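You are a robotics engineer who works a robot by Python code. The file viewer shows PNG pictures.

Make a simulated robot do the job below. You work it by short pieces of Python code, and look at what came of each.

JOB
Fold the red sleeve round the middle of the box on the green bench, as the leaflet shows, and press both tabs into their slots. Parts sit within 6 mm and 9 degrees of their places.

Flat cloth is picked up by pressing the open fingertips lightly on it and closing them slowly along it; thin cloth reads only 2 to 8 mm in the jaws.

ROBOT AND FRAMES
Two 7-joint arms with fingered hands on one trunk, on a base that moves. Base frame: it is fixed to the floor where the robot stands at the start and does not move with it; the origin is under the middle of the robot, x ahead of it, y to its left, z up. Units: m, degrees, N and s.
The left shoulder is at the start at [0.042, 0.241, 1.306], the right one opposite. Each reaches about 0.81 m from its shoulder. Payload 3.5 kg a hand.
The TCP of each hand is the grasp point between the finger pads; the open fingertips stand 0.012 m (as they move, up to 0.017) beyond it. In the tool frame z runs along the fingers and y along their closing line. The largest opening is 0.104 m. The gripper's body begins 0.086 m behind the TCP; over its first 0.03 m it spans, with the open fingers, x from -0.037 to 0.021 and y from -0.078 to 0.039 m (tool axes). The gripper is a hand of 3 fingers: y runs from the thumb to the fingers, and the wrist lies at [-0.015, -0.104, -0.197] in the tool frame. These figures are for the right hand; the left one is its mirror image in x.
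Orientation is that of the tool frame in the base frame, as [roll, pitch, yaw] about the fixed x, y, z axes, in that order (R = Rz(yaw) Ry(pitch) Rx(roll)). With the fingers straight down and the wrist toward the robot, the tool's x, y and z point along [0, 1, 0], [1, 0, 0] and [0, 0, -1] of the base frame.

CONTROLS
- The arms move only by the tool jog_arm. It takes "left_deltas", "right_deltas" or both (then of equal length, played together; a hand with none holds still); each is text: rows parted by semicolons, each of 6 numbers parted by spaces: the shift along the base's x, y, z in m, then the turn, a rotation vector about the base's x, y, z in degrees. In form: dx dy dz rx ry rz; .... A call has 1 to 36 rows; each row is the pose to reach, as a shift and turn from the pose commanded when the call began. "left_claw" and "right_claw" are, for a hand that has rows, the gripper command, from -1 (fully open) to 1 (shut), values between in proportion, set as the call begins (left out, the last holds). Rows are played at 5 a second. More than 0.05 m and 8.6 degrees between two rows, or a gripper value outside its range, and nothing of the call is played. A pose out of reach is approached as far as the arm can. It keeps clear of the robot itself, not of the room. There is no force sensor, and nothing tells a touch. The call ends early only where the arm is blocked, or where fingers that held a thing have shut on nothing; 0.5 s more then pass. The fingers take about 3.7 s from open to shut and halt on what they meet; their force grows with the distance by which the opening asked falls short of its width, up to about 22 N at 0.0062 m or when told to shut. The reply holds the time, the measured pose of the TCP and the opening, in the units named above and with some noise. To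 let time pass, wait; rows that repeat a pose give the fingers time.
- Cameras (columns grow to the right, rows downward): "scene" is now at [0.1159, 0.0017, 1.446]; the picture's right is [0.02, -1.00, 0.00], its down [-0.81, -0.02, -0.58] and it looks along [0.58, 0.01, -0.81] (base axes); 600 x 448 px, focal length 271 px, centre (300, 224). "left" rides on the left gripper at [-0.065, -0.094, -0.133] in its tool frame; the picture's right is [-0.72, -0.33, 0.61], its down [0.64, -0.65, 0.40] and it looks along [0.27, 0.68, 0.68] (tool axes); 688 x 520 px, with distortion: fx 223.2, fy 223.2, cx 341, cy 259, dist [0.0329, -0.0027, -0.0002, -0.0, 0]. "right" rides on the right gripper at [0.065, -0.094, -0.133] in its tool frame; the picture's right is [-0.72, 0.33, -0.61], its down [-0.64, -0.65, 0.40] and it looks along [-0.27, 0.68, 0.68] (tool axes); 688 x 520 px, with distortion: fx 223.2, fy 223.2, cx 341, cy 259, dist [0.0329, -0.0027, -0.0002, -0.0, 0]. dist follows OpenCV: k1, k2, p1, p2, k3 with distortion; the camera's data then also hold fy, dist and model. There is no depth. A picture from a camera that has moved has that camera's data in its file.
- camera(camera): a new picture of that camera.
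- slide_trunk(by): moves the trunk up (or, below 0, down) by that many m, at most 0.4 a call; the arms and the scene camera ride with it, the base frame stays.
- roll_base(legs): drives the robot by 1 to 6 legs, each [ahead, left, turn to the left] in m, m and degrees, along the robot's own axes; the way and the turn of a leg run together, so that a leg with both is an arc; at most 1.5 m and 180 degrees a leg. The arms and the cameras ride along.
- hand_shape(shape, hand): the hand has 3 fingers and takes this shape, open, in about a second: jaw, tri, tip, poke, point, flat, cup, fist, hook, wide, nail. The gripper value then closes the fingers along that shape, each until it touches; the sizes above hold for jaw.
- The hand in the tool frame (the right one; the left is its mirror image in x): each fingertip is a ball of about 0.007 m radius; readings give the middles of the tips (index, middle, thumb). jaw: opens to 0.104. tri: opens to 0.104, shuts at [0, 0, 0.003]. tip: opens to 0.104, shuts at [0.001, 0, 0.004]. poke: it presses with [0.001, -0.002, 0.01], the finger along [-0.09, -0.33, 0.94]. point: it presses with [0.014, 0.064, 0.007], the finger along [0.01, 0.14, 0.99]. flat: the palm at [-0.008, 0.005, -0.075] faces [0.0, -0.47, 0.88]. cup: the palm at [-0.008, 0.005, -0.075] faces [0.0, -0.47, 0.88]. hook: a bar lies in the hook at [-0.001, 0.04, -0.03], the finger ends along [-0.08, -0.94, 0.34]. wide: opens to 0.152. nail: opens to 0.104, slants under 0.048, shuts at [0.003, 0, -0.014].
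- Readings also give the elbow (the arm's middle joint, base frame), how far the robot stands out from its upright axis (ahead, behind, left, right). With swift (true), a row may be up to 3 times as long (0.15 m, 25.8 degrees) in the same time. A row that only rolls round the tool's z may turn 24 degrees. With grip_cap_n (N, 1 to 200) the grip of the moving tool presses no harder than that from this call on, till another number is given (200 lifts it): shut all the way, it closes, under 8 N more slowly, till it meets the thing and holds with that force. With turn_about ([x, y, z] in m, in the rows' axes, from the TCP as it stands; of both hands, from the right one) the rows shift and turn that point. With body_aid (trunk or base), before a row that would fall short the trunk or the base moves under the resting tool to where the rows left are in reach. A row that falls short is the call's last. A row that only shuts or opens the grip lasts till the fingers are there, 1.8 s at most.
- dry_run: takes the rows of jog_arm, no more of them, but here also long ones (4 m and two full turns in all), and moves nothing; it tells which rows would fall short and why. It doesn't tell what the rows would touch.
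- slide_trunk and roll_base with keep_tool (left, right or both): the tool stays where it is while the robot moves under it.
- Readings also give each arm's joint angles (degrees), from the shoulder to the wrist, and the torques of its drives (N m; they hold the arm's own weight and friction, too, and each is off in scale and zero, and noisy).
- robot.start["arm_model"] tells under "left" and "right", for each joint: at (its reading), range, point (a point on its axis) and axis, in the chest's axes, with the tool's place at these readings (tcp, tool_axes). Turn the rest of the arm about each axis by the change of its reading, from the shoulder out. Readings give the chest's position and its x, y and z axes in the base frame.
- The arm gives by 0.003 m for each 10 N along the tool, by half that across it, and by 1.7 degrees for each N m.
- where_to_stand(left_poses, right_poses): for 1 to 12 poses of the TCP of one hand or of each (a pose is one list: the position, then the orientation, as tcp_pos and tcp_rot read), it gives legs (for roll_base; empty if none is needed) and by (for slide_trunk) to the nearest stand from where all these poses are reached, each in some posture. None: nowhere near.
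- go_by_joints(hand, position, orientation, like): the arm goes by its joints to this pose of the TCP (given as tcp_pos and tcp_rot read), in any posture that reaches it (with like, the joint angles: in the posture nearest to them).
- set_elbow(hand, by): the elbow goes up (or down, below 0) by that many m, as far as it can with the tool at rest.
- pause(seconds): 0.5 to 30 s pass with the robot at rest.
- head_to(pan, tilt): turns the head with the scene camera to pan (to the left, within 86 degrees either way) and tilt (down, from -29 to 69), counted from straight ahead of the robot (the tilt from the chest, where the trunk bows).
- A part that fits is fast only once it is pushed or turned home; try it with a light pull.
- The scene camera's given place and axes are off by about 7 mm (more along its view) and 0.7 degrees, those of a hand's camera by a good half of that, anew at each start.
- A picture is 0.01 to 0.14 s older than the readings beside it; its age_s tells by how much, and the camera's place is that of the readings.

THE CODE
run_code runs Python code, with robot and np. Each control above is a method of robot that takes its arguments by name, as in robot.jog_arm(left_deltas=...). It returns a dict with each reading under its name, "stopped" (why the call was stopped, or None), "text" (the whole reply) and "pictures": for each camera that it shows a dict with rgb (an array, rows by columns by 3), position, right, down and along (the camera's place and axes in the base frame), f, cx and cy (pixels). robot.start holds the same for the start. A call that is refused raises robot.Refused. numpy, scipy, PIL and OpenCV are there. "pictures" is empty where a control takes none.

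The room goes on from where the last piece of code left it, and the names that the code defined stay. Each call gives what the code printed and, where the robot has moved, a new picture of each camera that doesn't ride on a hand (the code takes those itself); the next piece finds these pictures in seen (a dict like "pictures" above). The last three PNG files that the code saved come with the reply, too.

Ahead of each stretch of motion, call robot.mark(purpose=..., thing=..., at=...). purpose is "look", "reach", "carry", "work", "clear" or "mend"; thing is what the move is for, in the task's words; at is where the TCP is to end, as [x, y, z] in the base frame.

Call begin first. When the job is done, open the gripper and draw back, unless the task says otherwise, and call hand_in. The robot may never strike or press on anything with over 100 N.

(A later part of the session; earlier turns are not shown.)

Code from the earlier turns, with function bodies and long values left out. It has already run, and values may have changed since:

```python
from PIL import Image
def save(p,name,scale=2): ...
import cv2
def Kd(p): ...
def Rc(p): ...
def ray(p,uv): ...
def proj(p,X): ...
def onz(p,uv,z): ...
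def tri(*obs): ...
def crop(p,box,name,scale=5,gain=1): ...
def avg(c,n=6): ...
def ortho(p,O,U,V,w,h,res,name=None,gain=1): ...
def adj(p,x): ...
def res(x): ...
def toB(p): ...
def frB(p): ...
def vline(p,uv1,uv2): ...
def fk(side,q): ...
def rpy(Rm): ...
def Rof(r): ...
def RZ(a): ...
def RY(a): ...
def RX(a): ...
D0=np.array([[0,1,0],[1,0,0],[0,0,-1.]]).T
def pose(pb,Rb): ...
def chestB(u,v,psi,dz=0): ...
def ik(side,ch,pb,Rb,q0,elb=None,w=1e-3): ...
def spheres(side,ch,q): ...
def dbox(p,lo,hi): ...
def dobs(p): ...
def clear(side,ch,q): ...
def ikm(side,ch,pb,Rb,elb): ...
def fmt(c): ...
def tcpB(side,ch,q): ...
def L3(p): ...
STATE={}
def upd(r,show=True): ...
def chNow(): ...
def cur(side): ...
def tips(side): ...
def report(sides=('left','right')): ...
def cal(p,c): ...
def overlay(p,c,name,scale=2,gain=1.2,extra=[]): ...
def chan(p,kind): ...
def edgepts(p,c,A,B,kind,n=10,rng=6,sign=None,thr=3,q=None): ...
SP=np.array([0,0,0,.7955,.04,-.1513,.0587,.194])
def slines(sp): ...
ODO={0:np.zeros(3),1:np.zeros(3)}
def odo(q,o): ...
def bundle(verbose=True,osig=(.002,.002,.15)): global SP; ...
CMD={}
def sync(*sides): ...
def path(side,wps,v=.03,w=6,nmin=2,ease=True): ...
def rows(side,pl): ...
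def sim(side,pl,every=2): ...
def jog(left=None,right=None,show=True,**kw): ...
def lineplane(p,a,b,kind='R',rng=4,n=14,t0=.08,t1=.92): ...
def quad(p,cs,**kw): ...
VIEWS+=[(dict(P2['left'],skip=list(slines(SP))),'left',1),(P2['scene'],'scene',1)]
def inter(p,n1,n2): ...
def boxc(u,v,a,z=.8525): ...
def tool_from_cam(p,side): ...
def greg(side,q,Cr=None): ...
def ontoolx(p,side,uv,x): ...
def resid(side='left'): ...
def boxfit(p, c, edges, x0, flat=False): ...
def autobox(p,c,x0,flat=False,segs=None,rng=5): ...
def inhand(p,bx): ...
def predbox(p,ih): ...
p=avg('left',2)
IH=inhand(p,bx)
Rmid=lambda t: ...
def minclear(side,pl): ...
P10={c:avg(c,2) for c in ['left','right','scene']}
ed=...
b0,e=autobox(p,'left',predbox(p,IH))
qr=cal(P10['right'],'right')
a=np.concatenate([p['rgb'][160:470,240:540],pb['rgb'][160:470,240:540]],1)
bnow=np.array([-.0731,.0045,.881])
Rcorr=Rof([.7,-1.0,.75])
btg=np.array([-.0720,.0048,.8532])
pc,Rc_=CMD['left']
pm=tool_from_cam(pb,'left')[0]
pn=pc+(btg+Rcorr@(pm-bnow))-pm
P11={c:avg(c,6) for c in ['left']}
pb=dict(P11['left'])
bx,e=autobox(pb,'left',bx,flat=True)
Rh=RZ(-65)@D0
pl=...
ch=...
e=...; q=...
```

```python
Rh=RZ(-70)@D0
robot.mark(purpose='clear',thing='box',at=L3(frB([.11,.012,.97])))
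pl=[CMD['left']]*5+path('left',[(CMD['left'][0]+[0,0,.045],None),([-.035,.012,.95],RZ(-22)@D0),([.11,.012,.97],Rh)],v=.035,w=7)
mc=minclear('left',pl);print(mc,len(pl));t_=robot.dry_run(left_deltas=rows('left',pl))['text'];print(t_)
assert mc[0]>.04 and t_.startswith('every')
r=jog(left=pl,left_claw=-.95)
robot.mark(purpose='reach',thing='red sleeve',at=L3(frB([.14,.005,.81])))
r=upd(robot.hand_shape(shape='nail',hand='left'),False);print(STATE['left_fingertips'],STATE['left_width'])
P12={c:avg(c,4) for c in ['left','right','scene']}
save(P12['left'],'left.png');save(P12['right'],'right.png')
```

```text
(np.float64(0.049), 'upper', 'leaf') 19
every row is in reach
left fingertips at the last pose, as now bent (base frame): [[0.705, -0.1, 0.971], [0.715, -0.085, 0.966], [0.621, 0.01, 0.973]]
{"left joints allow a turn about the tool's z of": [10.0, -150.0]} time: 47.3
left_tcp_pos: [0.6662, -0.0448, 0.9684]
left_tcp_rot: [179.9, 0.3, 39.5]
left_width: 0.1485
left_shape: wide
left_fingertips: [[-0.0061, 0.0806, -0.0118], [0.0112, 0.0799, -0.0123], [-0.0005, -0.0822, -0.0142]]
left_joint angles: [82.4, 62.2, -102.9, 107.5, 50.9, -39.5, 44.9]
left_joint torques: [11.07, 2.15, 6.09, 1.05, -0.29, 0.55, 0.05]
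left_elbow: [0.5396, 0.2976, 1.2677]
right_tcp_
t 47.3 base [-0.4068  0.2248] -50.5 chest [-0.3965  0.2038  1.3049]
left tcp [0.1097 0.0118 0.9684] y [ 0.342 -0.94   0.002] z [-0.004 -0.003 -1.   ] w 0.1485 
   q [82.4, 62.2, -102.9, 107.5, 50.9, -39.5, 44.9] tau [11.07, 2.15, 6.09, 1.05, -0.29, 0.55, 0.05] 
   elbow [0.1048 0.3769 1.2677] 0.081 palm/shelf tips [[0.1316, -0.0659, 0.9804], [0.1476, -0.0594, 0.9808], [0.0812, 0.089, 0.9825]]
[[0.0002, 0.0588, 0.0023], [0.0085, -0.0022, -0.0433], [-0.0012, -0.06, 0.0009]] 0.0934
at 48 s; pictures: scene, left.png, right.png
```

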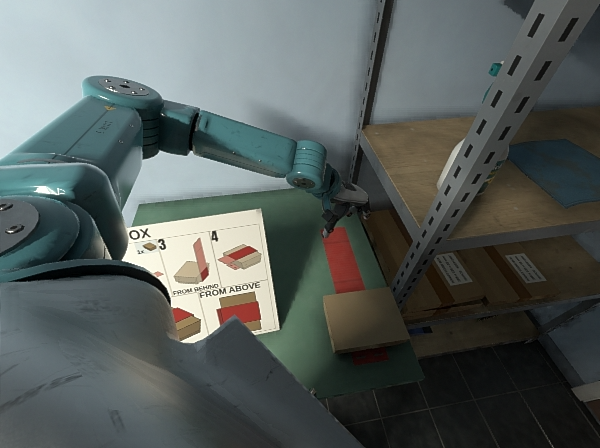

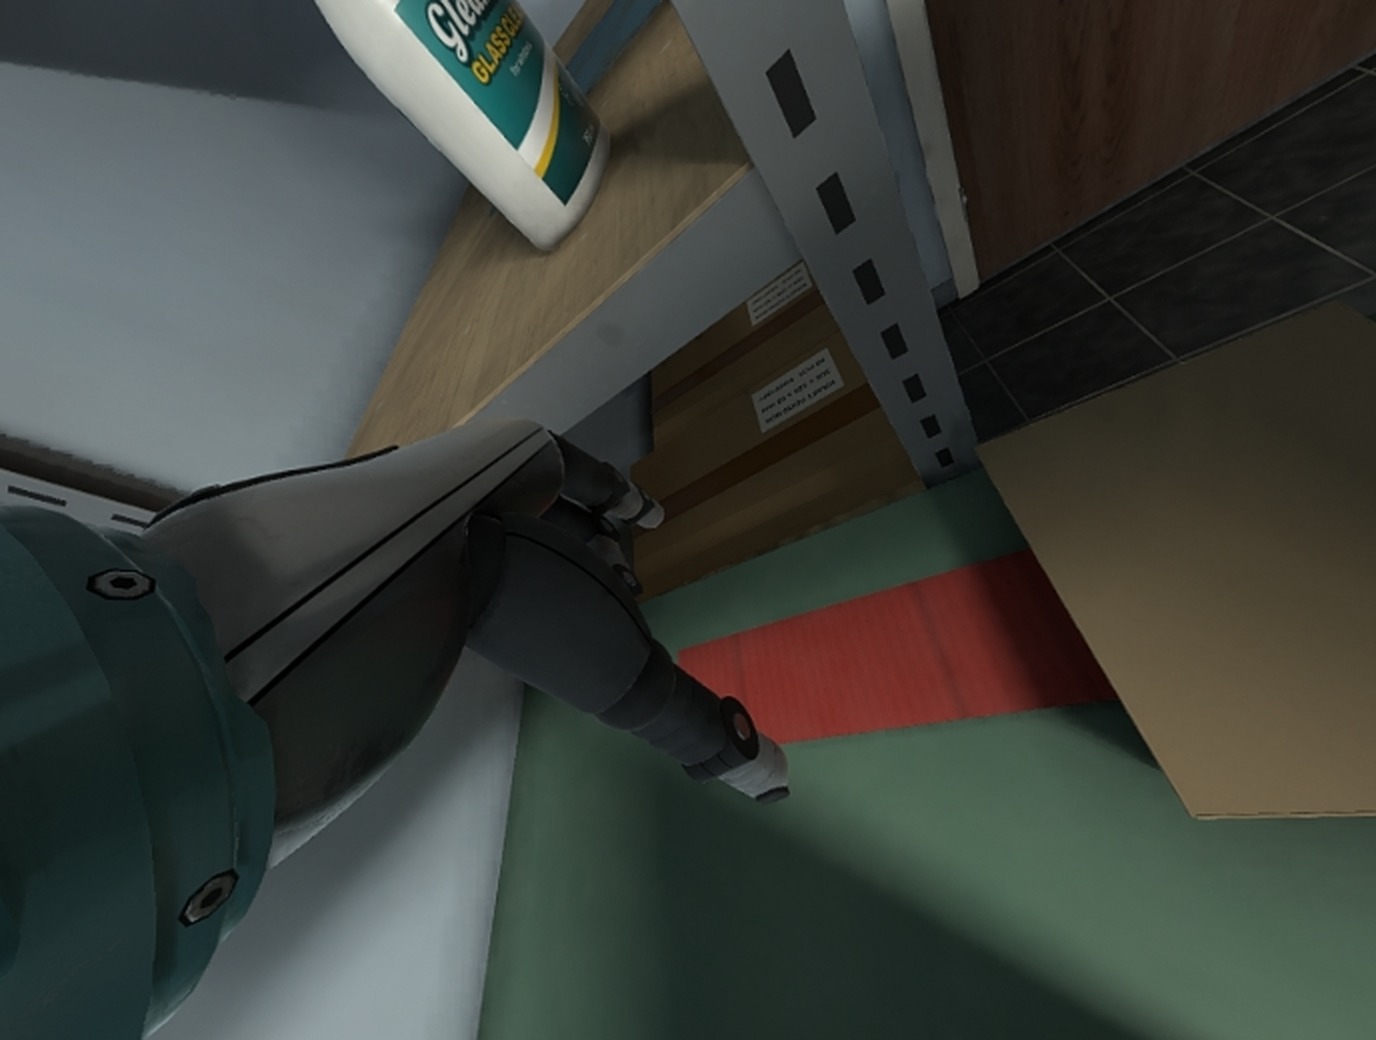

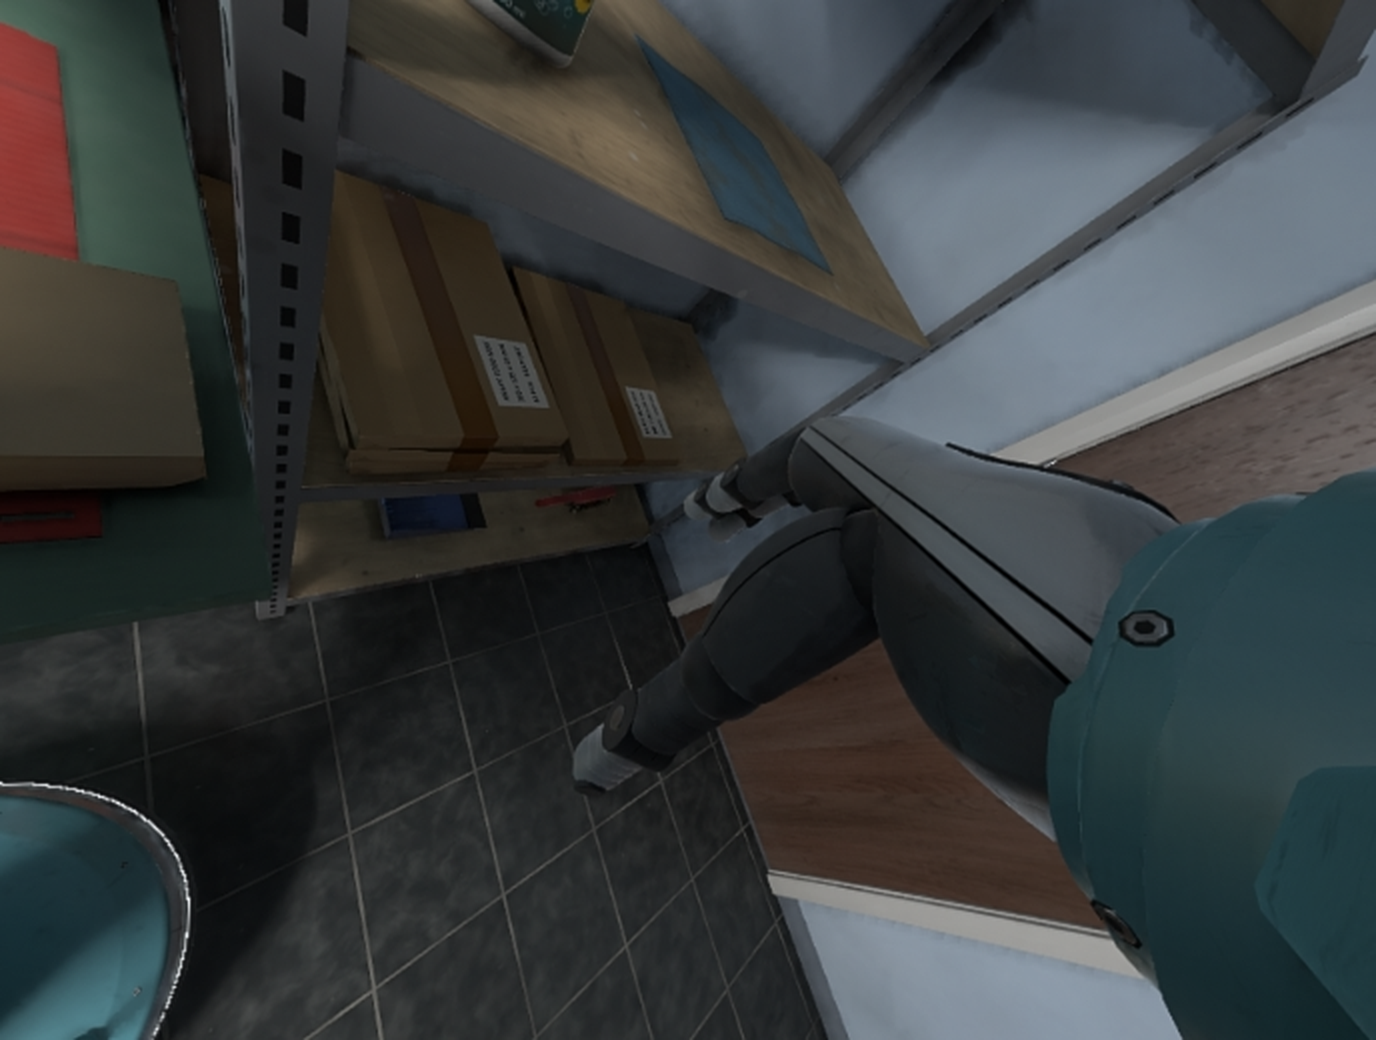

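```python
r=upd(robot.roll_base(legs=[[0.25,-0.28,10.5]],keep_tool='left'));print(r['text'][:150])
```

```text
t 56.3 base [-0.4331 -0.1577] -39.6 chest [-0.4167 -0.1716  1.3056]
left tcp [0.1097 0.011  0.9698] y [ 0.353 -0.935  0.003] z [-0.002 -0.004 -1.   ] w 0.1039 
   q [86.1, 106.4, -112.4, 110.1, 110.9, -30.3, -45.8] tau [2.6, 1.46, 5.65, 0.62, 0.16, 0.38, 0.05] 
   elbow [-0.1038  0.2673  1.3013] 0.080 palm/shelf tips [[0.1307, -0.044, 0.9677], [0.117, 0.0181, 1.0172], [0.0879, 0.0671, 0.9674]]
right tcp [-0.2546 -0.5528  1.0514] y [ 0.77  -0.638 -0.   ] z [-0.  0. -1.] w 0.1036 
   q [15.6, -0.6, -8.7, 140.0, -4.6, -115.4, 5.7] tau [6.47, -0.85, 0.25, 3.38, 0.0, 0.59, 0.04] 
   elbow [-0.4809 -0.4219  1.0148] 0.212 palm/shelf tips [[-0.2062, -0.5857, 1.0491], [-0.2164, -0.5989, 1.0473], [-0.2999, -0.5152, 1.0488]]
time: 56.3
left_tcp_pos: [0.6665, -0.0456, 0.9698]
left_tcp_rot: [179.8, 0.2, 40.2]
left_width: 0.1039
left_shape: nail
left_fingertips: [[0.0002, 0.0
at 56 s; pictures: scene
```

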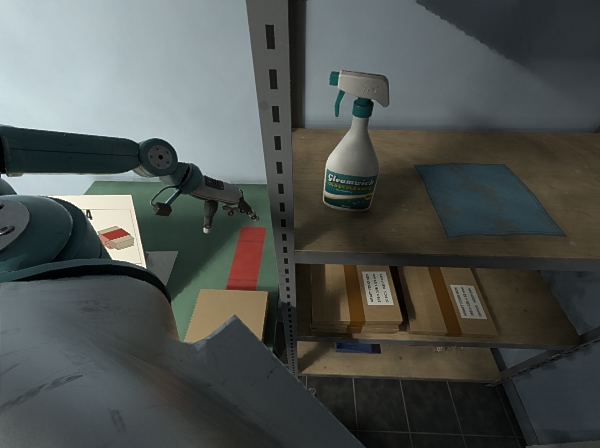

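```python
sync()
ch=chNow();q0=np.array(STATE['left_joint angles'])
Rp=RZ(-90)@D0
for elbs in [[(0,1,0),(0,1,-1)],[(0,1,0),(0,1,-1),(0,1,-2)],[(0,1,0),(0,1,-1),(0,1,-4)]]:
    q=q0
    for elb in elbs:q,e=ik('left',ch,*CMD['left'],q,elb)
    print(elb,np.round(q),round(e,4),tcpB('left',ch,q)[1],fmt(clear('left',ch,q)))
    for p_,Rm in path('left',[([.145,.005,.81],Rp)]):q,e=ik('left',ch,p_,Rm,q)
    print('   pinch',np.round(q),round(e,4),tcpB('left',ch,q)[1],fmt(clear('left',ch,q)))
    for a in range(10,91,10):
        q,e=ik('left',ch,np.array([-.005,.005,.801])+RY(-a)@[.15,0,.009],RY(-a)@Rp,q)
        if a%30==0:print('   lift',a,np.round(q),round(e,4),tcpB('left',ch,q)[1],fmt(clear('left',ch,q)))
qh,e=ikm('left',ch,[.14,.005,.89],Rp,(0,1,-3));print(qh,e)
for t in np.linspace(0,1,7):
    q=q0+(qh-q0)*t;print(*tcpB('left',ch,q),fmt(clear('left',ch,q)))
P13={c:avg(c,4) for c in ['left','right','scene']}
crop(P13['scene'],(130,130,300,300),'a.png',6,1.8);save(P13['right'],'right.png')
```

```text
(0, 1, -1) [ 160.  140. -138.  110.   74.  -82.  -43.] 0.0 [-0.1679  0.2045  1.095 ] 0.079 palm/shelf
   pinch [ 170.  145. -147.   70.   68.  -82.  -87.] 0.1079 [-0.1553  0.1631  1.066 ] -0.012 fore/leaf
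   lift 30 [ 150.  147. -147.  108.   71.  -52.  -86.] 0.0149 [-0.2229  0.2108  1.0877] 0.061 wrist/leaf
   lift 60 [ 122.  147. -147.  127.   49.   -5.  -83.] 0.0819 [-0.2911  0.2675  1.1677] 0.085 palm/shelf
   lift 90 [ 111.  147. -147.  127.   39.   44. -115.] 0.2597 [-0.3075  0.2811  1.2068] 0.074 cam/leaf
(0, 1, -2) [ 168.  147. -136.  110.   68.  -92.  -46.] 0.0024 [-0.1669  0.1691  1.066 ] 0.080 palm/shelf
   pinch [ 170.  145. -147.   70.   68.  -82.  -87.] 0.1079 [-0.1553  0.1631  1.066 ] -0.012 fore/leaf
   lift 30 [ 150.  147. -147.  108.   71.  -52.  -86.] 0.0149 [-0.2229  0.2108  1.0877] 0.061 wrist/leaf
   lift 60 [ 122.  147. -147.  127.   49.   -5.  -83.] 0.0819 [-0.2911  0.2675  1.1677] 0.085 palm/shelf
   lift 90 [ 111.  147. -147.  127.   39.   44. -115.] 0.2597 [-0.3075  0.2811  1.2068] 0.074 cam/leaf
(0, 1, -4) [ 168.  147. -136.  110.   68.  -92.  -46.] 0.0028 [-0.1668  0.169   1.0659] 0.080 palm/shelf
   pinch [ 170.  145. -147.   70.   68.  -82.  -87.] 0.1079 [-0.1553  0.1631  1.066 ] -0.012 fore/leaf
   lift 30 [ 150.  147. -147.  108.   71.  -52.  -86.] 0.0149 [-0.2229  0.2108  1.0877] 0.061 wrist/leaf
   lift 60 [ 122.  147. -147.  127.   49.   -5.  -83.] 0.0819 [-0.2911  0.2675  1.1677] 0.085 palm/shelf
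   lift 90 [ 111.  147. -147.  127.   39.   44. -115.] 0.2597 [-0.3075  0.2811  1.2068] 0.074 cam/leaf
[   6.4507   27.3744   40.7814   83.7793   56.797  -101.3414  -81.885 ] 4.6986727747506174e-07
[0.109  0.0112 0.9685] [-0.1045  0.2676  1.3015] 0.080 palm/shelf
[ 0.1656 -0.052   1.0124] [-0.0454  0.2261  1.3019] 0.006 palm/shelf
[ 0.1959 -0.129   1.0475] [-0.0056  0.1801  1.273 ] -0.033 palm/shelf
[ 0.2122 -0.1786  1.0685] [0.0084 0.14   1.2221] -0.040 palm/shelf
[ 0.225  -0.1726  1.0567] [-0.0062  0.1123  1.1595] -0.040 palm/shelf
[ 0.2159 -0.1053  0.993 ] [-0.0502  0.099   1.0969] -0.030 palm/shelf
[0.14  0.005 0.89 ] [-0.1216  0.098   1.0468] 0.057 fore/leaf
at 56 s; pictures: a.png, right.png
```

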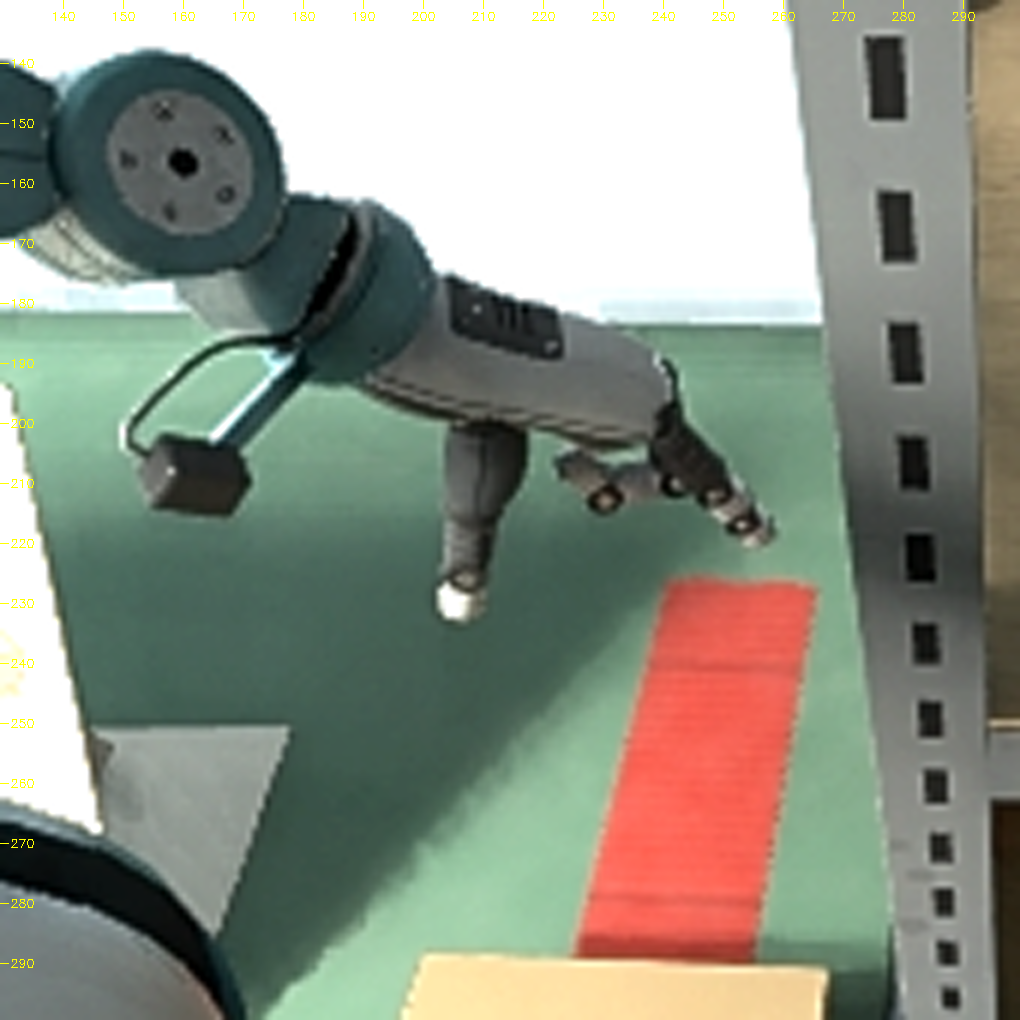

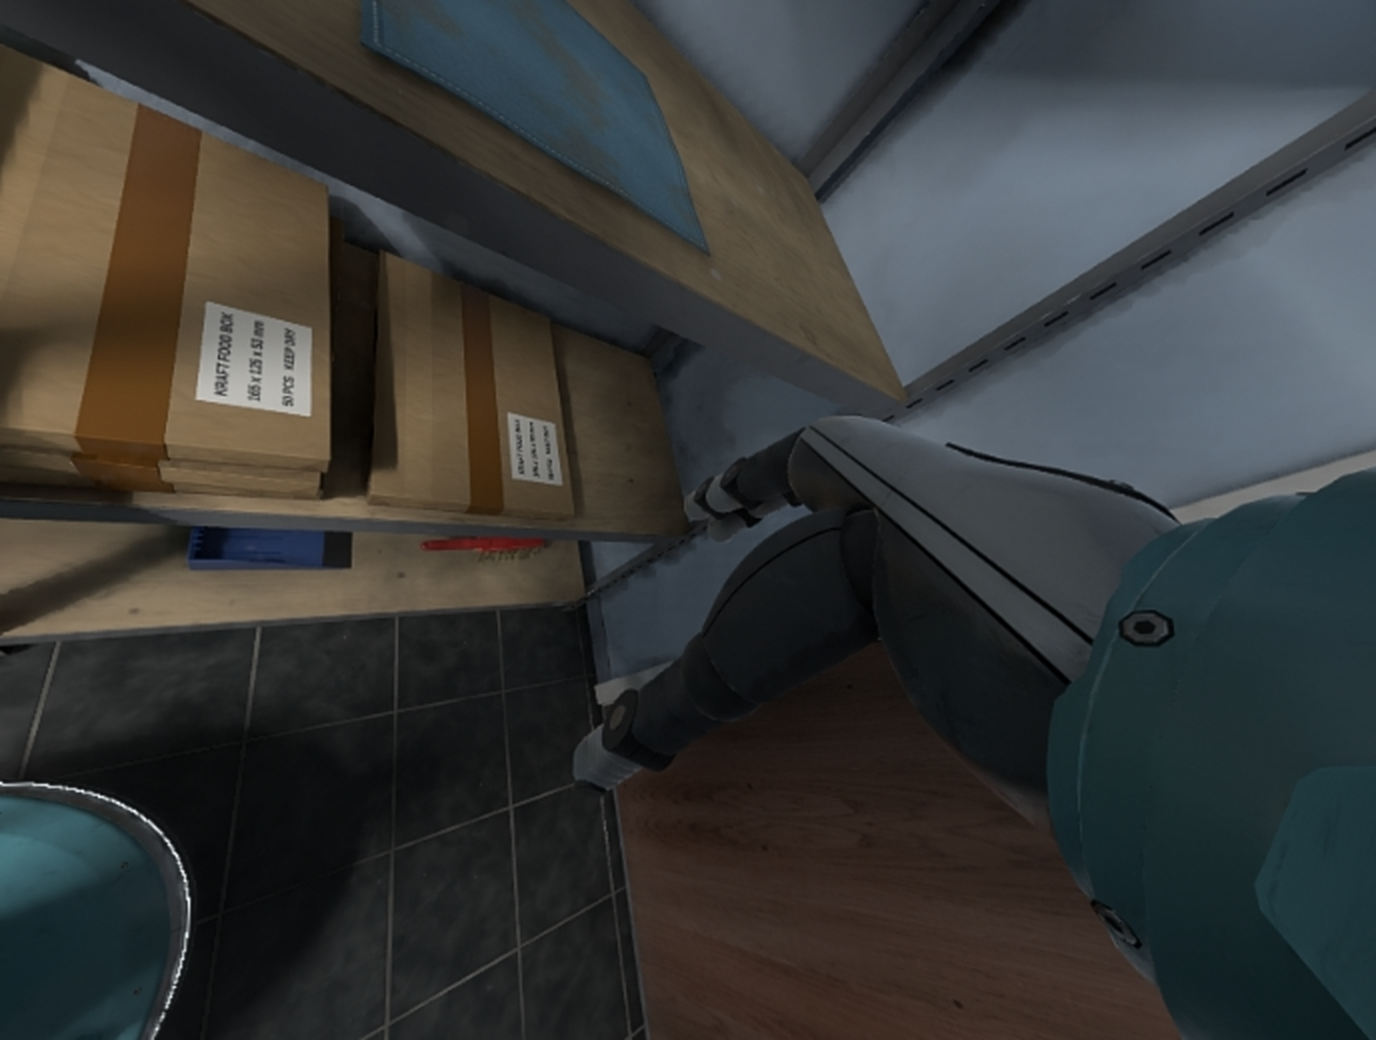

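```python
for uu in (.16,.21):
    pl=path('left',[([uu,.008,.90],RZ(-85)@D0),([uu,.005,.81],Rp)],v=.025)
    sim('left',pl,2)
    q=q0
    for p_,Rm in pl:q,e=ik('left',ch,p_,Rm,q)
    qq=q
    for a in range(5,91,5):
        q,e=ik('left',ch,np.array([-.005,.005,.801])+RY(-a)@[uu+.005,0,.009],RY(-a)@Rp,q)
        if a%15==0:print('   lift',a,np.round(q),round(e,4),tcpB('left',ch,q)[1],fmt(clear('left',ch,q)))
    q=q0
    for p_,Rm in pl:
        q,e=ik('left',ch,p_,Rm,q)
        if p_[2]<.9:break
    for elb in [(0,1,.3),(0,1,0),(0,1,-.5),(0,1,-1),(0,1,-3)]:
        q,e=ik('left',ch,p_,Rm,q,elb);print('   elb',elb,np.round(p_,3),np.round(q),round(e,4),tcpB('left',ch,q)[1],fmt(clear('left',ch,q)))
```

```text
0 [0.116 0.011 0.964] [  87.  105. -114.  107.  114.  -31.  -50.] 0.0 [-0.097  0.263  1.299] 0.079 palm/shelf
  2 [0.146 0.009 0.935] [  92.   96. -123.   94.  131.  -33.  -71.] 0.0 [-0.059  0.237  1.289] 0.074 wrist/leaf
  4 [0.16  0.008 0.898] [  90.   85. -130.   82.  153.  -35.  -95.] 0.0 [-0.022  0.201  1.283] 0.065 fore/leaf
  6 [0.16  0.006 0.857] [  71.   79. -118.   73.  164.  -36. -108.] 0.0 [-0.007  0.179  1.26 ] 0.050 fore/leaf
  8 [0.16  0.005 0.818] [  52.   73. -100.   64.  164.  -39. -112.] 0.0 [-0.005  0.163  1.224] 0.036 fore/leaf
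  9 [0.16  0.005 0.81 ] [  49.   71.  -98.   61.  164.  -40. -113.] 0.0 [-0.005  0.159  1.216] 0.034 fore/leaf
every row is in reach
left fingertips at the last pose, as now bent (base frame): [[0.734, -0.09, 0.807], [0.722, -0.027, 0.856], [0.695, 0.022, 0.807]]
   lift 15 [  34.   85.  -80.   88.  164.  -18. -123.] 0.0007 [-0.0334  0.2103  1.2612] 0.037 fore/leaf
   lift 30 [-66.  76.  25. 107. 102.  -3. -79.] 0.0034 [-0.0936  0.2576  1.2598] 0.062 wrist/leaf
   lift 45 [ -66.   60.   28.  120.  164.    8. -164.] 0.0137 [-0.1683  0.284   1.2327] 0.065 palm/shelf
   lift 60 [ -62.   38.   24.  128.  144.    5. -172.] 0.0 [-0.278   0.2779  1.1863] 0.070 palm/shelf
   lift 75 [ -51.   -2.   33.  127.  112.  -26. -172.] 0.0 [-0.4227  0.1507  1.1079] 0.079 palm/shelf
   lift 90 [ -21.  -23.   71.  122.  104.  -74. -172.] 0.0643 [-0.391  -0.0009  1.0376] 0.107 cam/leaf
   elb (0, 1, 0.3) [0.16  0.008 0.898] [ -4.  82. -25.  82. 132. -41. -83.] 0.0 [-0.0432  0.2172  1.2494] 0.055 fore/leaf
   elb (0, 1, 0) [0.16  0.008 0.898] [-15.  73.  -3.  82. 115. -50. -75.] 0.0 [-0.0638  0.2227  1.2115] 0.044 fore/leaf
   elb (0, 1, -0.5) [0.16  0.008 0.898] [-11.  57.  14.  82.  94. -67. -70.] 0.0 [-0.0932  0.2064  1.1446] 0.033 fore/leaf
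   elb (0, 1, -1) [0.16  0.008 0.898] [ -4.  45.  24.  82.  79. -80. -71.] 0.0 [-0.1072  0.1734  1.099 ] 0.036 fore/leaf
   elb (0, 1, -3) [0.16  0.008 0.898] [  8.  29.  41.  82.  56. -99. -78.] 0.0 [-0.1101  0.0988  1.053 ] 0.056 fore/leaf
  0 [0.12  0.011 0.967] [  87.  105. -113.  107.  114.  -32.  -49.] 0.0 [-0.096  0.263  1.299] 0.079 palm/shelf
  2 [0.167 0.01  0.948] [  92.   94. -120.   91.  131.  -36.  -69.] 0.0 [-0.053  0.232  1.29 ] 0.077 palm/shelf
  4 [0.203 0.009 0.92 ] [  89.   82. -125.   73.  153.  -41.  -91.] 0.0 [-0.01   0.188  1.283] 0.075 palm/shelf
  6 [0.21  0.007 0.885] [  77.   75. -120.   62.  164.  -45. -104.] 0.0 [0.007 0.158 1.261] 0.073 palm/shelf
  8 [0.21  0.006 0.839] [  58.   67. -103.   49.  164.  -49. -110.] 0.0 [0.009 0.134 1.216] 0.060 fore/leaf
  10 [0.21  0.005 0.81 ] [  51.   60.  -96.   36.  164.  -54. -114.] 0.0 [0.007 0.11  1.183] 0.054 fore/leaf
every row is in reach
left fingertips at the last pose, as now bent (base frame): [[0.781, -0.073, 0.807], [0.769, -0.011, 0.856], [0.742, 0.039, 0.807]]
   lift 15 [  53.   81.  -95.   77.  160.  -26. -117.] 0.0 [-0.0183  0.1923  1.2553] 0.047 fore/leaf
   lift 30 [  85.   96. -126.  101.  164.   -6. -133.] 0.0 [-0.0621  0.2396  1.2892] 0.056 wrist/leaf
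   lift 45 [  97.  112. -136.  120.  156.    8. -144.] 0.0 [-0.1329  0.2798  1.2779] 0.070 palm/shelf
   lift 60 [ 108.  131. -146.  132.  138.   12. -153.] 0.0 [-0.2305  0.2952  1.2359] 0.070 palm/shelf
   lift 75 [ 119.  147. -147.  137.  125.   -7. -172.] 0.1005 [-0.2967  0.2721  1.1792] 0.032 palm/shelf
   lift 90 [ 116.  147. -147.  140.  124.  -29. -172.] 0.1799 [-0.3016  0.2762  1.1907] 0.067 palm/shelf
   elb (0, 1, 0.3) [0.21  0.007 0.885] [ 39.  75. -66.  62. 138. -50. -91.] 0.0 [-0.0127  0.1758  1.2279] 0.061 fore/leaf
   elb (0, 1, 0) [0.21  0.007 0.885] [ 20.  70. -35.  62. 122. -56. -85.] 0.0 [-0.0273  0.18    1.1993] 0.048 fore/leaf
   elb (0, 1, -0.5) [0.21  0.007 0.885] [ 10.  58.  -3.  62.  97. -69. -80.] 0.0 [-0.0481  0.1679  1.1496] 0.031 fore/leaf
   elb (0, 1, -1) [0.21  0.007 0.885] [ 11.  49.  13.  62.  81. -79. -80.] 0.0 [-0.0582  0.1439  1.1164] 0.035 fore/leaf
   elb (0, 1, -3) [0.21  0.007 0.885] [ 19.  35.  34.  62.  56. -94. -86.] 0.0 [-0.0611  0.0897  1.0831] 0.059 fore/leaf
at 56 s; pictures: scene
```

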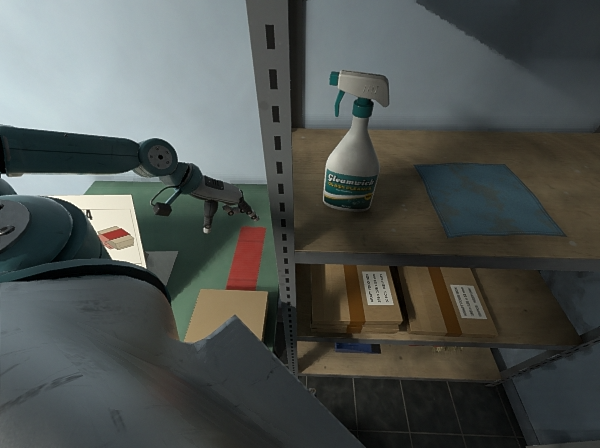

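```python
pl=path('left',[([.18,.0,.90],RZ(-76)@D0)],v=.025)
print(minclear('left',pl))
r=jog(left=pl,left_claw=-.655)
print(STATE['left_fingertips'])
q=np.array(STATE['left_joint angles']);ok=q[1]<85
for elb in [(0,1,.3),(0,1,0),(0,1,-.5),(0,1,-1),(0,1,-3)]:
    q,e=ik('left',chNow(),*CMD['left'],q,elb);c=clear('left',chNow(),q);ok=ok and e<1e-3 and c[0]>.03;print('   elb',elb,np.round(q),round(e,4),tcpB('left',ch,q)[1],fmt(c))
if ok:
    r=upd(robot.set_elbow(hand='left',by=float(1.068-STATE['left_elbow'][2])),False);print(r['text'][:120]);report(['left'])
P14={c:avg(c,6) for c in ['left','scene']}
crop(P14['scene'],(160,160,290,290),'a.png',8,1.8);crop(P14['left'],(270,200,440,410),'b.png',6,2)
```

```text
(np.float64(0.067), 'palm', 'shelf')
{"left joints allow a turn about the tool's z of": [120.0, -10.0]} time: 57.9
left_tcp_pos: [0.7341, -0.0323, 0.9001]
left_tcp_rot: [179.9, 0.0, 33.7]
left_width: 0.0828
left_shape: nail
left_fingertips: [[0.0006, 0.0499, 0.0041], [0.0091, -0.0039, -0.0474], [-0.0008, -0.051, 0.0037]]
left_joint angles: [86.3, 84.9, -125.7, 81.7, 151.4, -29.5, -86.2]
left_joint torques: [6.37, 1.98, 4.5, -0.02, 0.21, 0.06, 0.0]
left_elbow: [0.4781, 0.0882, 1.2827]
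right_tcp_pos: 
t 57.9 base [-0.433  -0.1576] -39.6 chest [-0.4169 -0.171   1.3056]
left tcp [0.1779 0.001  0.9001] y [ 0.245 -0.969  0.002] z [ 0.    -0.002 -1.   ] w 0.0828 
   q [86.3, 84.9, -125.7, 81.7, 151.4, -29.5, -86.2] tau [6.37, 1.98, 4.5, -0.02, 0.21, 0.06, 0.0] 
   elbow [-0.0232  0.2     1.2827] 0.069 fore/leaf tips [[0.1907, -0.0473, 0.8961], [0.1858, 0.007, 0.9475], [0.1646, 0.0502, 0.8963]]
[[0.0006, 0.0499, 0.0041], [0.0091, -0.0039, -0.0474], [-0.0008, -0.051, 0.0037]]
   elb (0, 1, 0.3) [  4.  82. -32.  81. 129. -36. -72.] 0.0 [-0.039   0.2132  1.2491] 0.061 fore/leaf
   elb (0, 1, 0) [-11.  73.  -6.  81. 112. -45. -64.] 0.0 [-0.0593  0.2188  1.211 ] 0.049 fore/leaf
   elb (0, 1, -0.5) [ -9.  57.  12.  81.  90. -62. -60.] 0.0 [-0.0884  0.2026  1.1443] 0.036 fore/leaf
   elb (0, 1, -1) [ -3.  45.  23.  81.  76. -75. -62.] 0.0 [-0.1026  0.17    1.0994] 0.041 fore/leaf
   elb (0, 1, -3) [  9.  29.  39.  81.  55. -93. -70.] 0.0 [-0.1069  0.0961  1.0538] 0.062 fore/leaf
time: 60.9
left_tcp_pos: [0.7342, -0.0304, 0.8989]
left_tcp_rot: [179.9, 0.0, 33.7]
left_width: 0.0828
left_shape: nail

t 60.9 base [-0.433  -0.1576] -39.6 chest [-0.418  -0.1706  1.3055]
left tcp [0.1786 0.0027 0.8989] y [ 0.245 -0.969  0.002] z [ 0.    -0.002 -1.   ] w 0.0828 
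   q [-12.8, 67.0, 3.2, 81.7, 103.0, -50.7, -61.8] tau [5.54, 12.73, 5.31, 1.99, 0.44, 0.36, 0.06] 
   elbow [-0.0736  0.2167  1.1887] 0.041 fore/leaf tips [[0.1915, -0.0455, 0.8949], [0.1865, 0.0088, 0.9463], [0.1654, 0.052, 0.8951]]
at 61 s; pictures: scene, a.png, b.png
```

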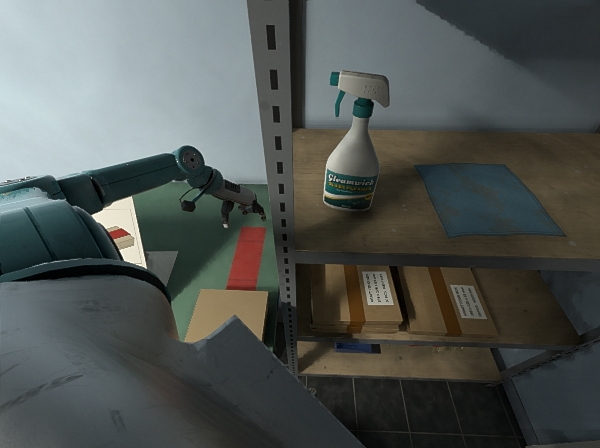

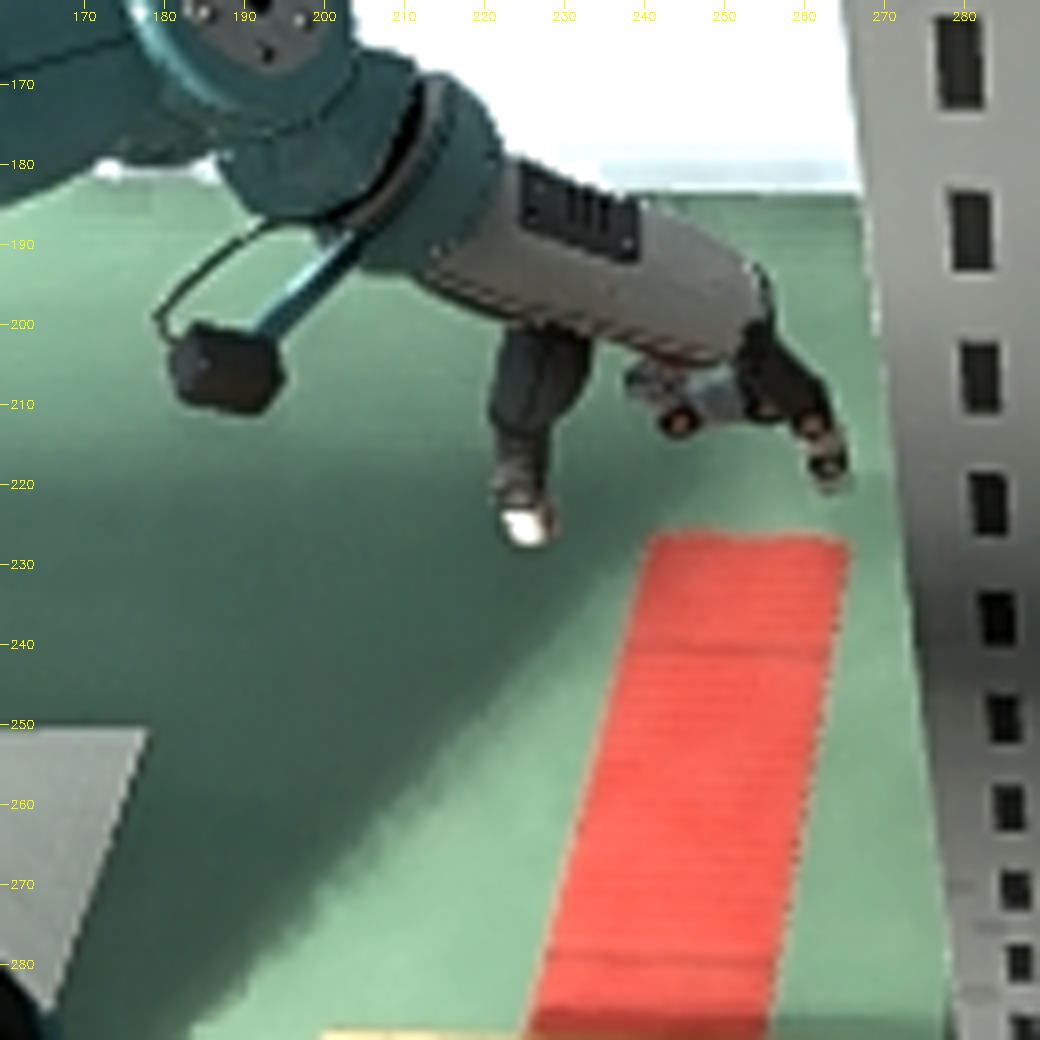

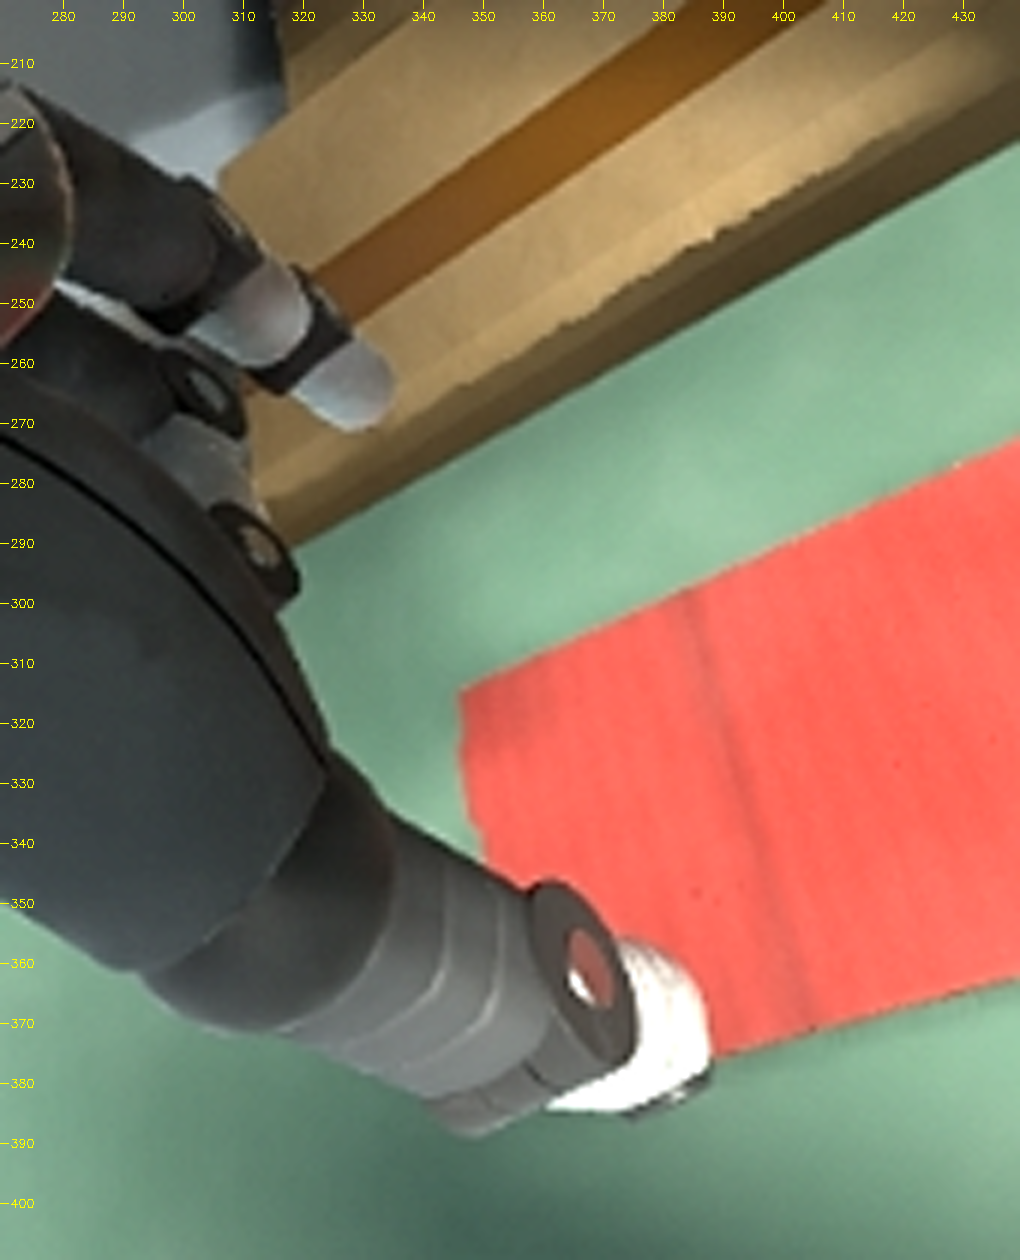

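```python
r=upd(robot.set_elbow(hand='left',by=-0.13),False);report(['left'])
P15={c:avg(c,6) for c in ['left','scene']}
ODO[2]=np.zeros(3)
for PP in (P13,P15):
    for c in('left','scene'):VIEWS.append((dict(PP[c],skip=['c1','N']),c,2))
VIEWS.append((dict(P12['left'],skip=['c1','N']),'left',1))
bundle(False);bundle()
print(CMD['left'][0],tool_from_cam(P15['left'],'left')[0])
```

```text
t 62.4 base [-0.433  -0.1576] -39.6 chest [-0.4181 -0.1703  1.3058]
left tcp [0.1785 0.0027 0.8989] y [ 0.245 -0.969  0.003] z [ 0.001 -0.003 -1.   ] w 0.0828 
   q [7.2, 30.7, 37.8, 81.6, 57.5, -91.3, -69.1] tau [5.85, 10.54, 1.73, 4.83, 0.49, 0.19, 0.0] 
   elbow [-0.1107  0.1053  1.0601] 0.056 fore/leaf tips [[0.1914, -0.0455, 0.895], [0.1864, 0.0089, 0.9463], [0.1653, 0.052, 0.895]]
0 L 24 0.01 0.04 | 0 R 24 -0.03 0.06 | 0 N 6 0.14 0.04 | 0 c1 6 -0.09 0.07 | 0 c2 6 0.3 0.06 | 0 c3 6 0.04 0.07 | 1 L 19 0.08 0.07 | 1 R 17 -0.12 0.07 | 1 c1 6 -0.27 0.14 | 1 c2 6 -0.29 0.09 | 1 c3 6 -0.15 0.09 | 2 L 24 -0.0 0.1 | 2 R 24 -0.02 0.07 | 2 N 6 0.15 0.06 | 2 c1 6 0.0 0.06 | 2 c2 6 0.22 0.06 | 2 c3 6 0.01 0.09 | 3 L 24 0.04 0.05 | 3 R 24 0.02 0.08 | 3 N 6 -0.06 0.04 | 3 c1 6 -0.1 0.06 | 3 c2 6 0.21 0.07 | 3 c3 6 -0.48 0.19 | 4 L 20 -0.05 0.03 | 4 R 23 -0.01 0.06 | 4 c1 6 0.54 0.11 | 4 c2 6 0.45 0.09 | 4 c3 6 0.14 0.23 | 5 R 24 0.04 0.03 | 5 N 2 -0.33 0.03 | 5 c1 2 -0.19 0.03 | 5 c2 2 -0.22 0.03 | 5 c3 1 -0.34 0.0 | 7 L 24 0.07 0.03 | 7 R 24 -0.02 0.07 | 7 N 6 -0.07 0.04 | 7 c1 6 -0.07 0.08 | 7 c2 6 0.19 0.08 | 7 c3 6 0.08 0.07 | 8 L 3 -0.3 0.05 | 8 R 10 0.11 0.08 | 8 N 6 -0.03 0.04 | 9 L 11 -0.03 0.06 | 9 R 15 0.01 0.07 | 9 c2 6 0.18 0.18 | 9 c3 3 0.3 0.11 | 10 L 14 -0.04 0.07 | 10 R 13 -0.04 0.04 | 10 c2 5 -0.0 0.1 | 10 c3 6 -0.09 0.08 | 11 L 13 -0.01 0.03 | 11 R 15 0.1 0.11 | 11 c2 5 -0.29 0.13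 | 11 c3 6 0.04 0.12 | 12 L 14 -0.05 0.07 | 12 R 13 -0.08 0.04 | 12 c2 6 0.0 0.08 | 12 c3 6 -0.06 0.09 | 13 L 10 -0.02 0.1 | 13 R 14 -0.07 0.13 | 13 c2 6 -0.42 0.14 | 13 c3 3 0.02 0.16 | 
cost 30.50762253185729
scene [-0.0058  0.0007  0.003 ] [-0.1267 -0.1708 -0.0145]
left [ 0.0017 -0.0027 -0.0029] [ 0.0055 -0.0639  0.4881]
right [-0.0006 -0.0009 -0.0081] [ 0.2541  0.6215 -0.1174]
SP [-0.0044  0.003  -0.2474  0.8035  0.0399 -0.1487  0.0569  0.191 ] [0.0013 0.0014 0.1224 0.0023 0.0001 0.0004 0.0004 0.0005] {0: array([ 0.0001,  0.0003, -0.014 ]), 1: array([ 0.0004,  0.0002, -0.0456]), 2: array([-0.0005, -0.0005,  0.0623])}
bFR [0.3862 0.2129 0.8541]
bNR [0.2603 0.2118 0.8535]
benchFR [ 0.4584 -0.0922  0.7996]
leafBR [-0.0512  0.1982  0.8036]
bFL [0.3839 0.3775 0.8558]
[0.18 0.   0.9 ] [0.1786 0.0034 0.9007]
at 62 s; pictures: scene
```

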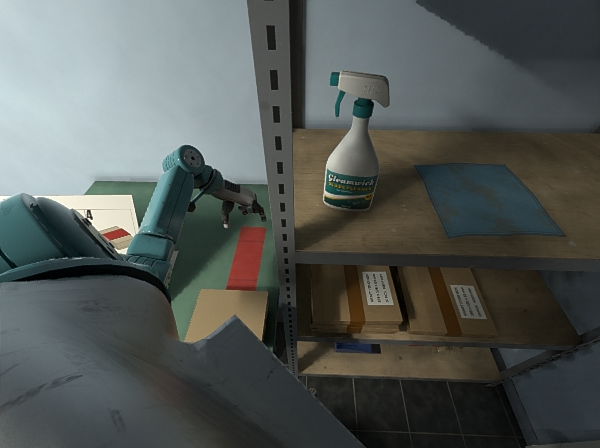

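```python
sync('left')
Rp=RZ(-90.2)@D0
robot.mark(purpose='reach',thing='red sleeve',at=L3(frB([.163,.0023,.811])))
pl=path('left',[([.165,.0023,.84],Rp),([.163,.0023,.8165],Rp)],v=.018,w=4)
mc=minclear('left',pl);print(mc);assert mc[0]>.035
r=jog(left=pl);RES0=resid();print(RES0)
P16={c:avg(c,6) for c in ['left','scene']}
def tipcrop(p,c,side,box,name,scale=6,gain=1.5,extra=[]):
    crop(p,box,name,scale,gain);im=np.array(Image.open(name));q=cal(p,c)
    for t in tips(side):
        Y=frB(t);v=(Y-q['position']);v/=np.linalg.norm(v);a=np.cross(v,[0,0,1]);a/=np.linalg.norm(a);b=np.cross(v,a)
        cc=np.array([Y+.007*(a*np.cos(t)+b*np.sin(t)) for t in np.linspace(0,6.283,40)])
        cv2.polylines(im,[((proj(q,cc)+.5-box[:2])*scale).astype(np.int32)],True,(255,255,0),1)
    for e in extra:cv2.circle(im,tuple(((proj(q,frB(e))[0]+.5-box[:2])*scale).astype(int)),2,(0,255,255),-1)
    Image.fromarray(im).save(name)
ex=[[.163,.0423,.8035],[.163,-.0377,.8035]]
tipcrop(P16['scene'],'scene','left',(200,210,290,290),'a.png',10,1.8,ex);tipcrop(P16['left'],'left','left',(280,225,420,410),'b.png',6,1.8,ex)
```

```text
(np.float64(0.055), 'fore', 'leaf')
{"left joints allow a turn about the tool's z of": [50.0, -90.0]} time: 64.3
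left_tcp_pos: [0.72, -0.0385, 0.8192]
left_tcp_rot: [-179.9, 0.2, 18.9]
left_width: 0.0828
left_shape: nail
left_fingertips: [[0.0006, 0.0499, 0.0041], [0.0091, -0.0039, -0.0474], [-0.0008, -0.051, 0.0037]]
left_joint angles: [10.4, 31.9, 30.0, 62.0, 60.2, -86.6, -92.1]
left_joint torques: [6.0, 9.63, 2.37, 4.37, 0.53, -0.05, 0.01]
left_elbow: [0.4449, -0.0316, 1.0629]
right_tcp_pos: [0
t 64.3 base [-0.433  -0.1576] -39.6 chest [-0.4179 -0.1707  1.3058]
left tcp [ 0.1625 -0.0002  0.8192] y [-0.011 -1.    -0.002] z [-0.003  0.002 -1.   ] w 0.0828 
   q [10.4, 31.9, 30.0, 62.0, 60.2, -86.6, -92.1] tau [6.0, 9.63, 2.37, 4.37, 0.53, -0.05, 0.01] 
   elbow [-0.0945  0.0982  1.0629] 0.058 fore/leaf tips [[0.1626, -0.0501, 0.815], [0.1719, 0.0035, 0.8666], [0.1623, 0.0508, 0.8156]]
[-0.29 -0.47  0.08  0.19 -0.04 -0.03  0.01]
at 64 s; pictures: scene, a.png, b.png
```

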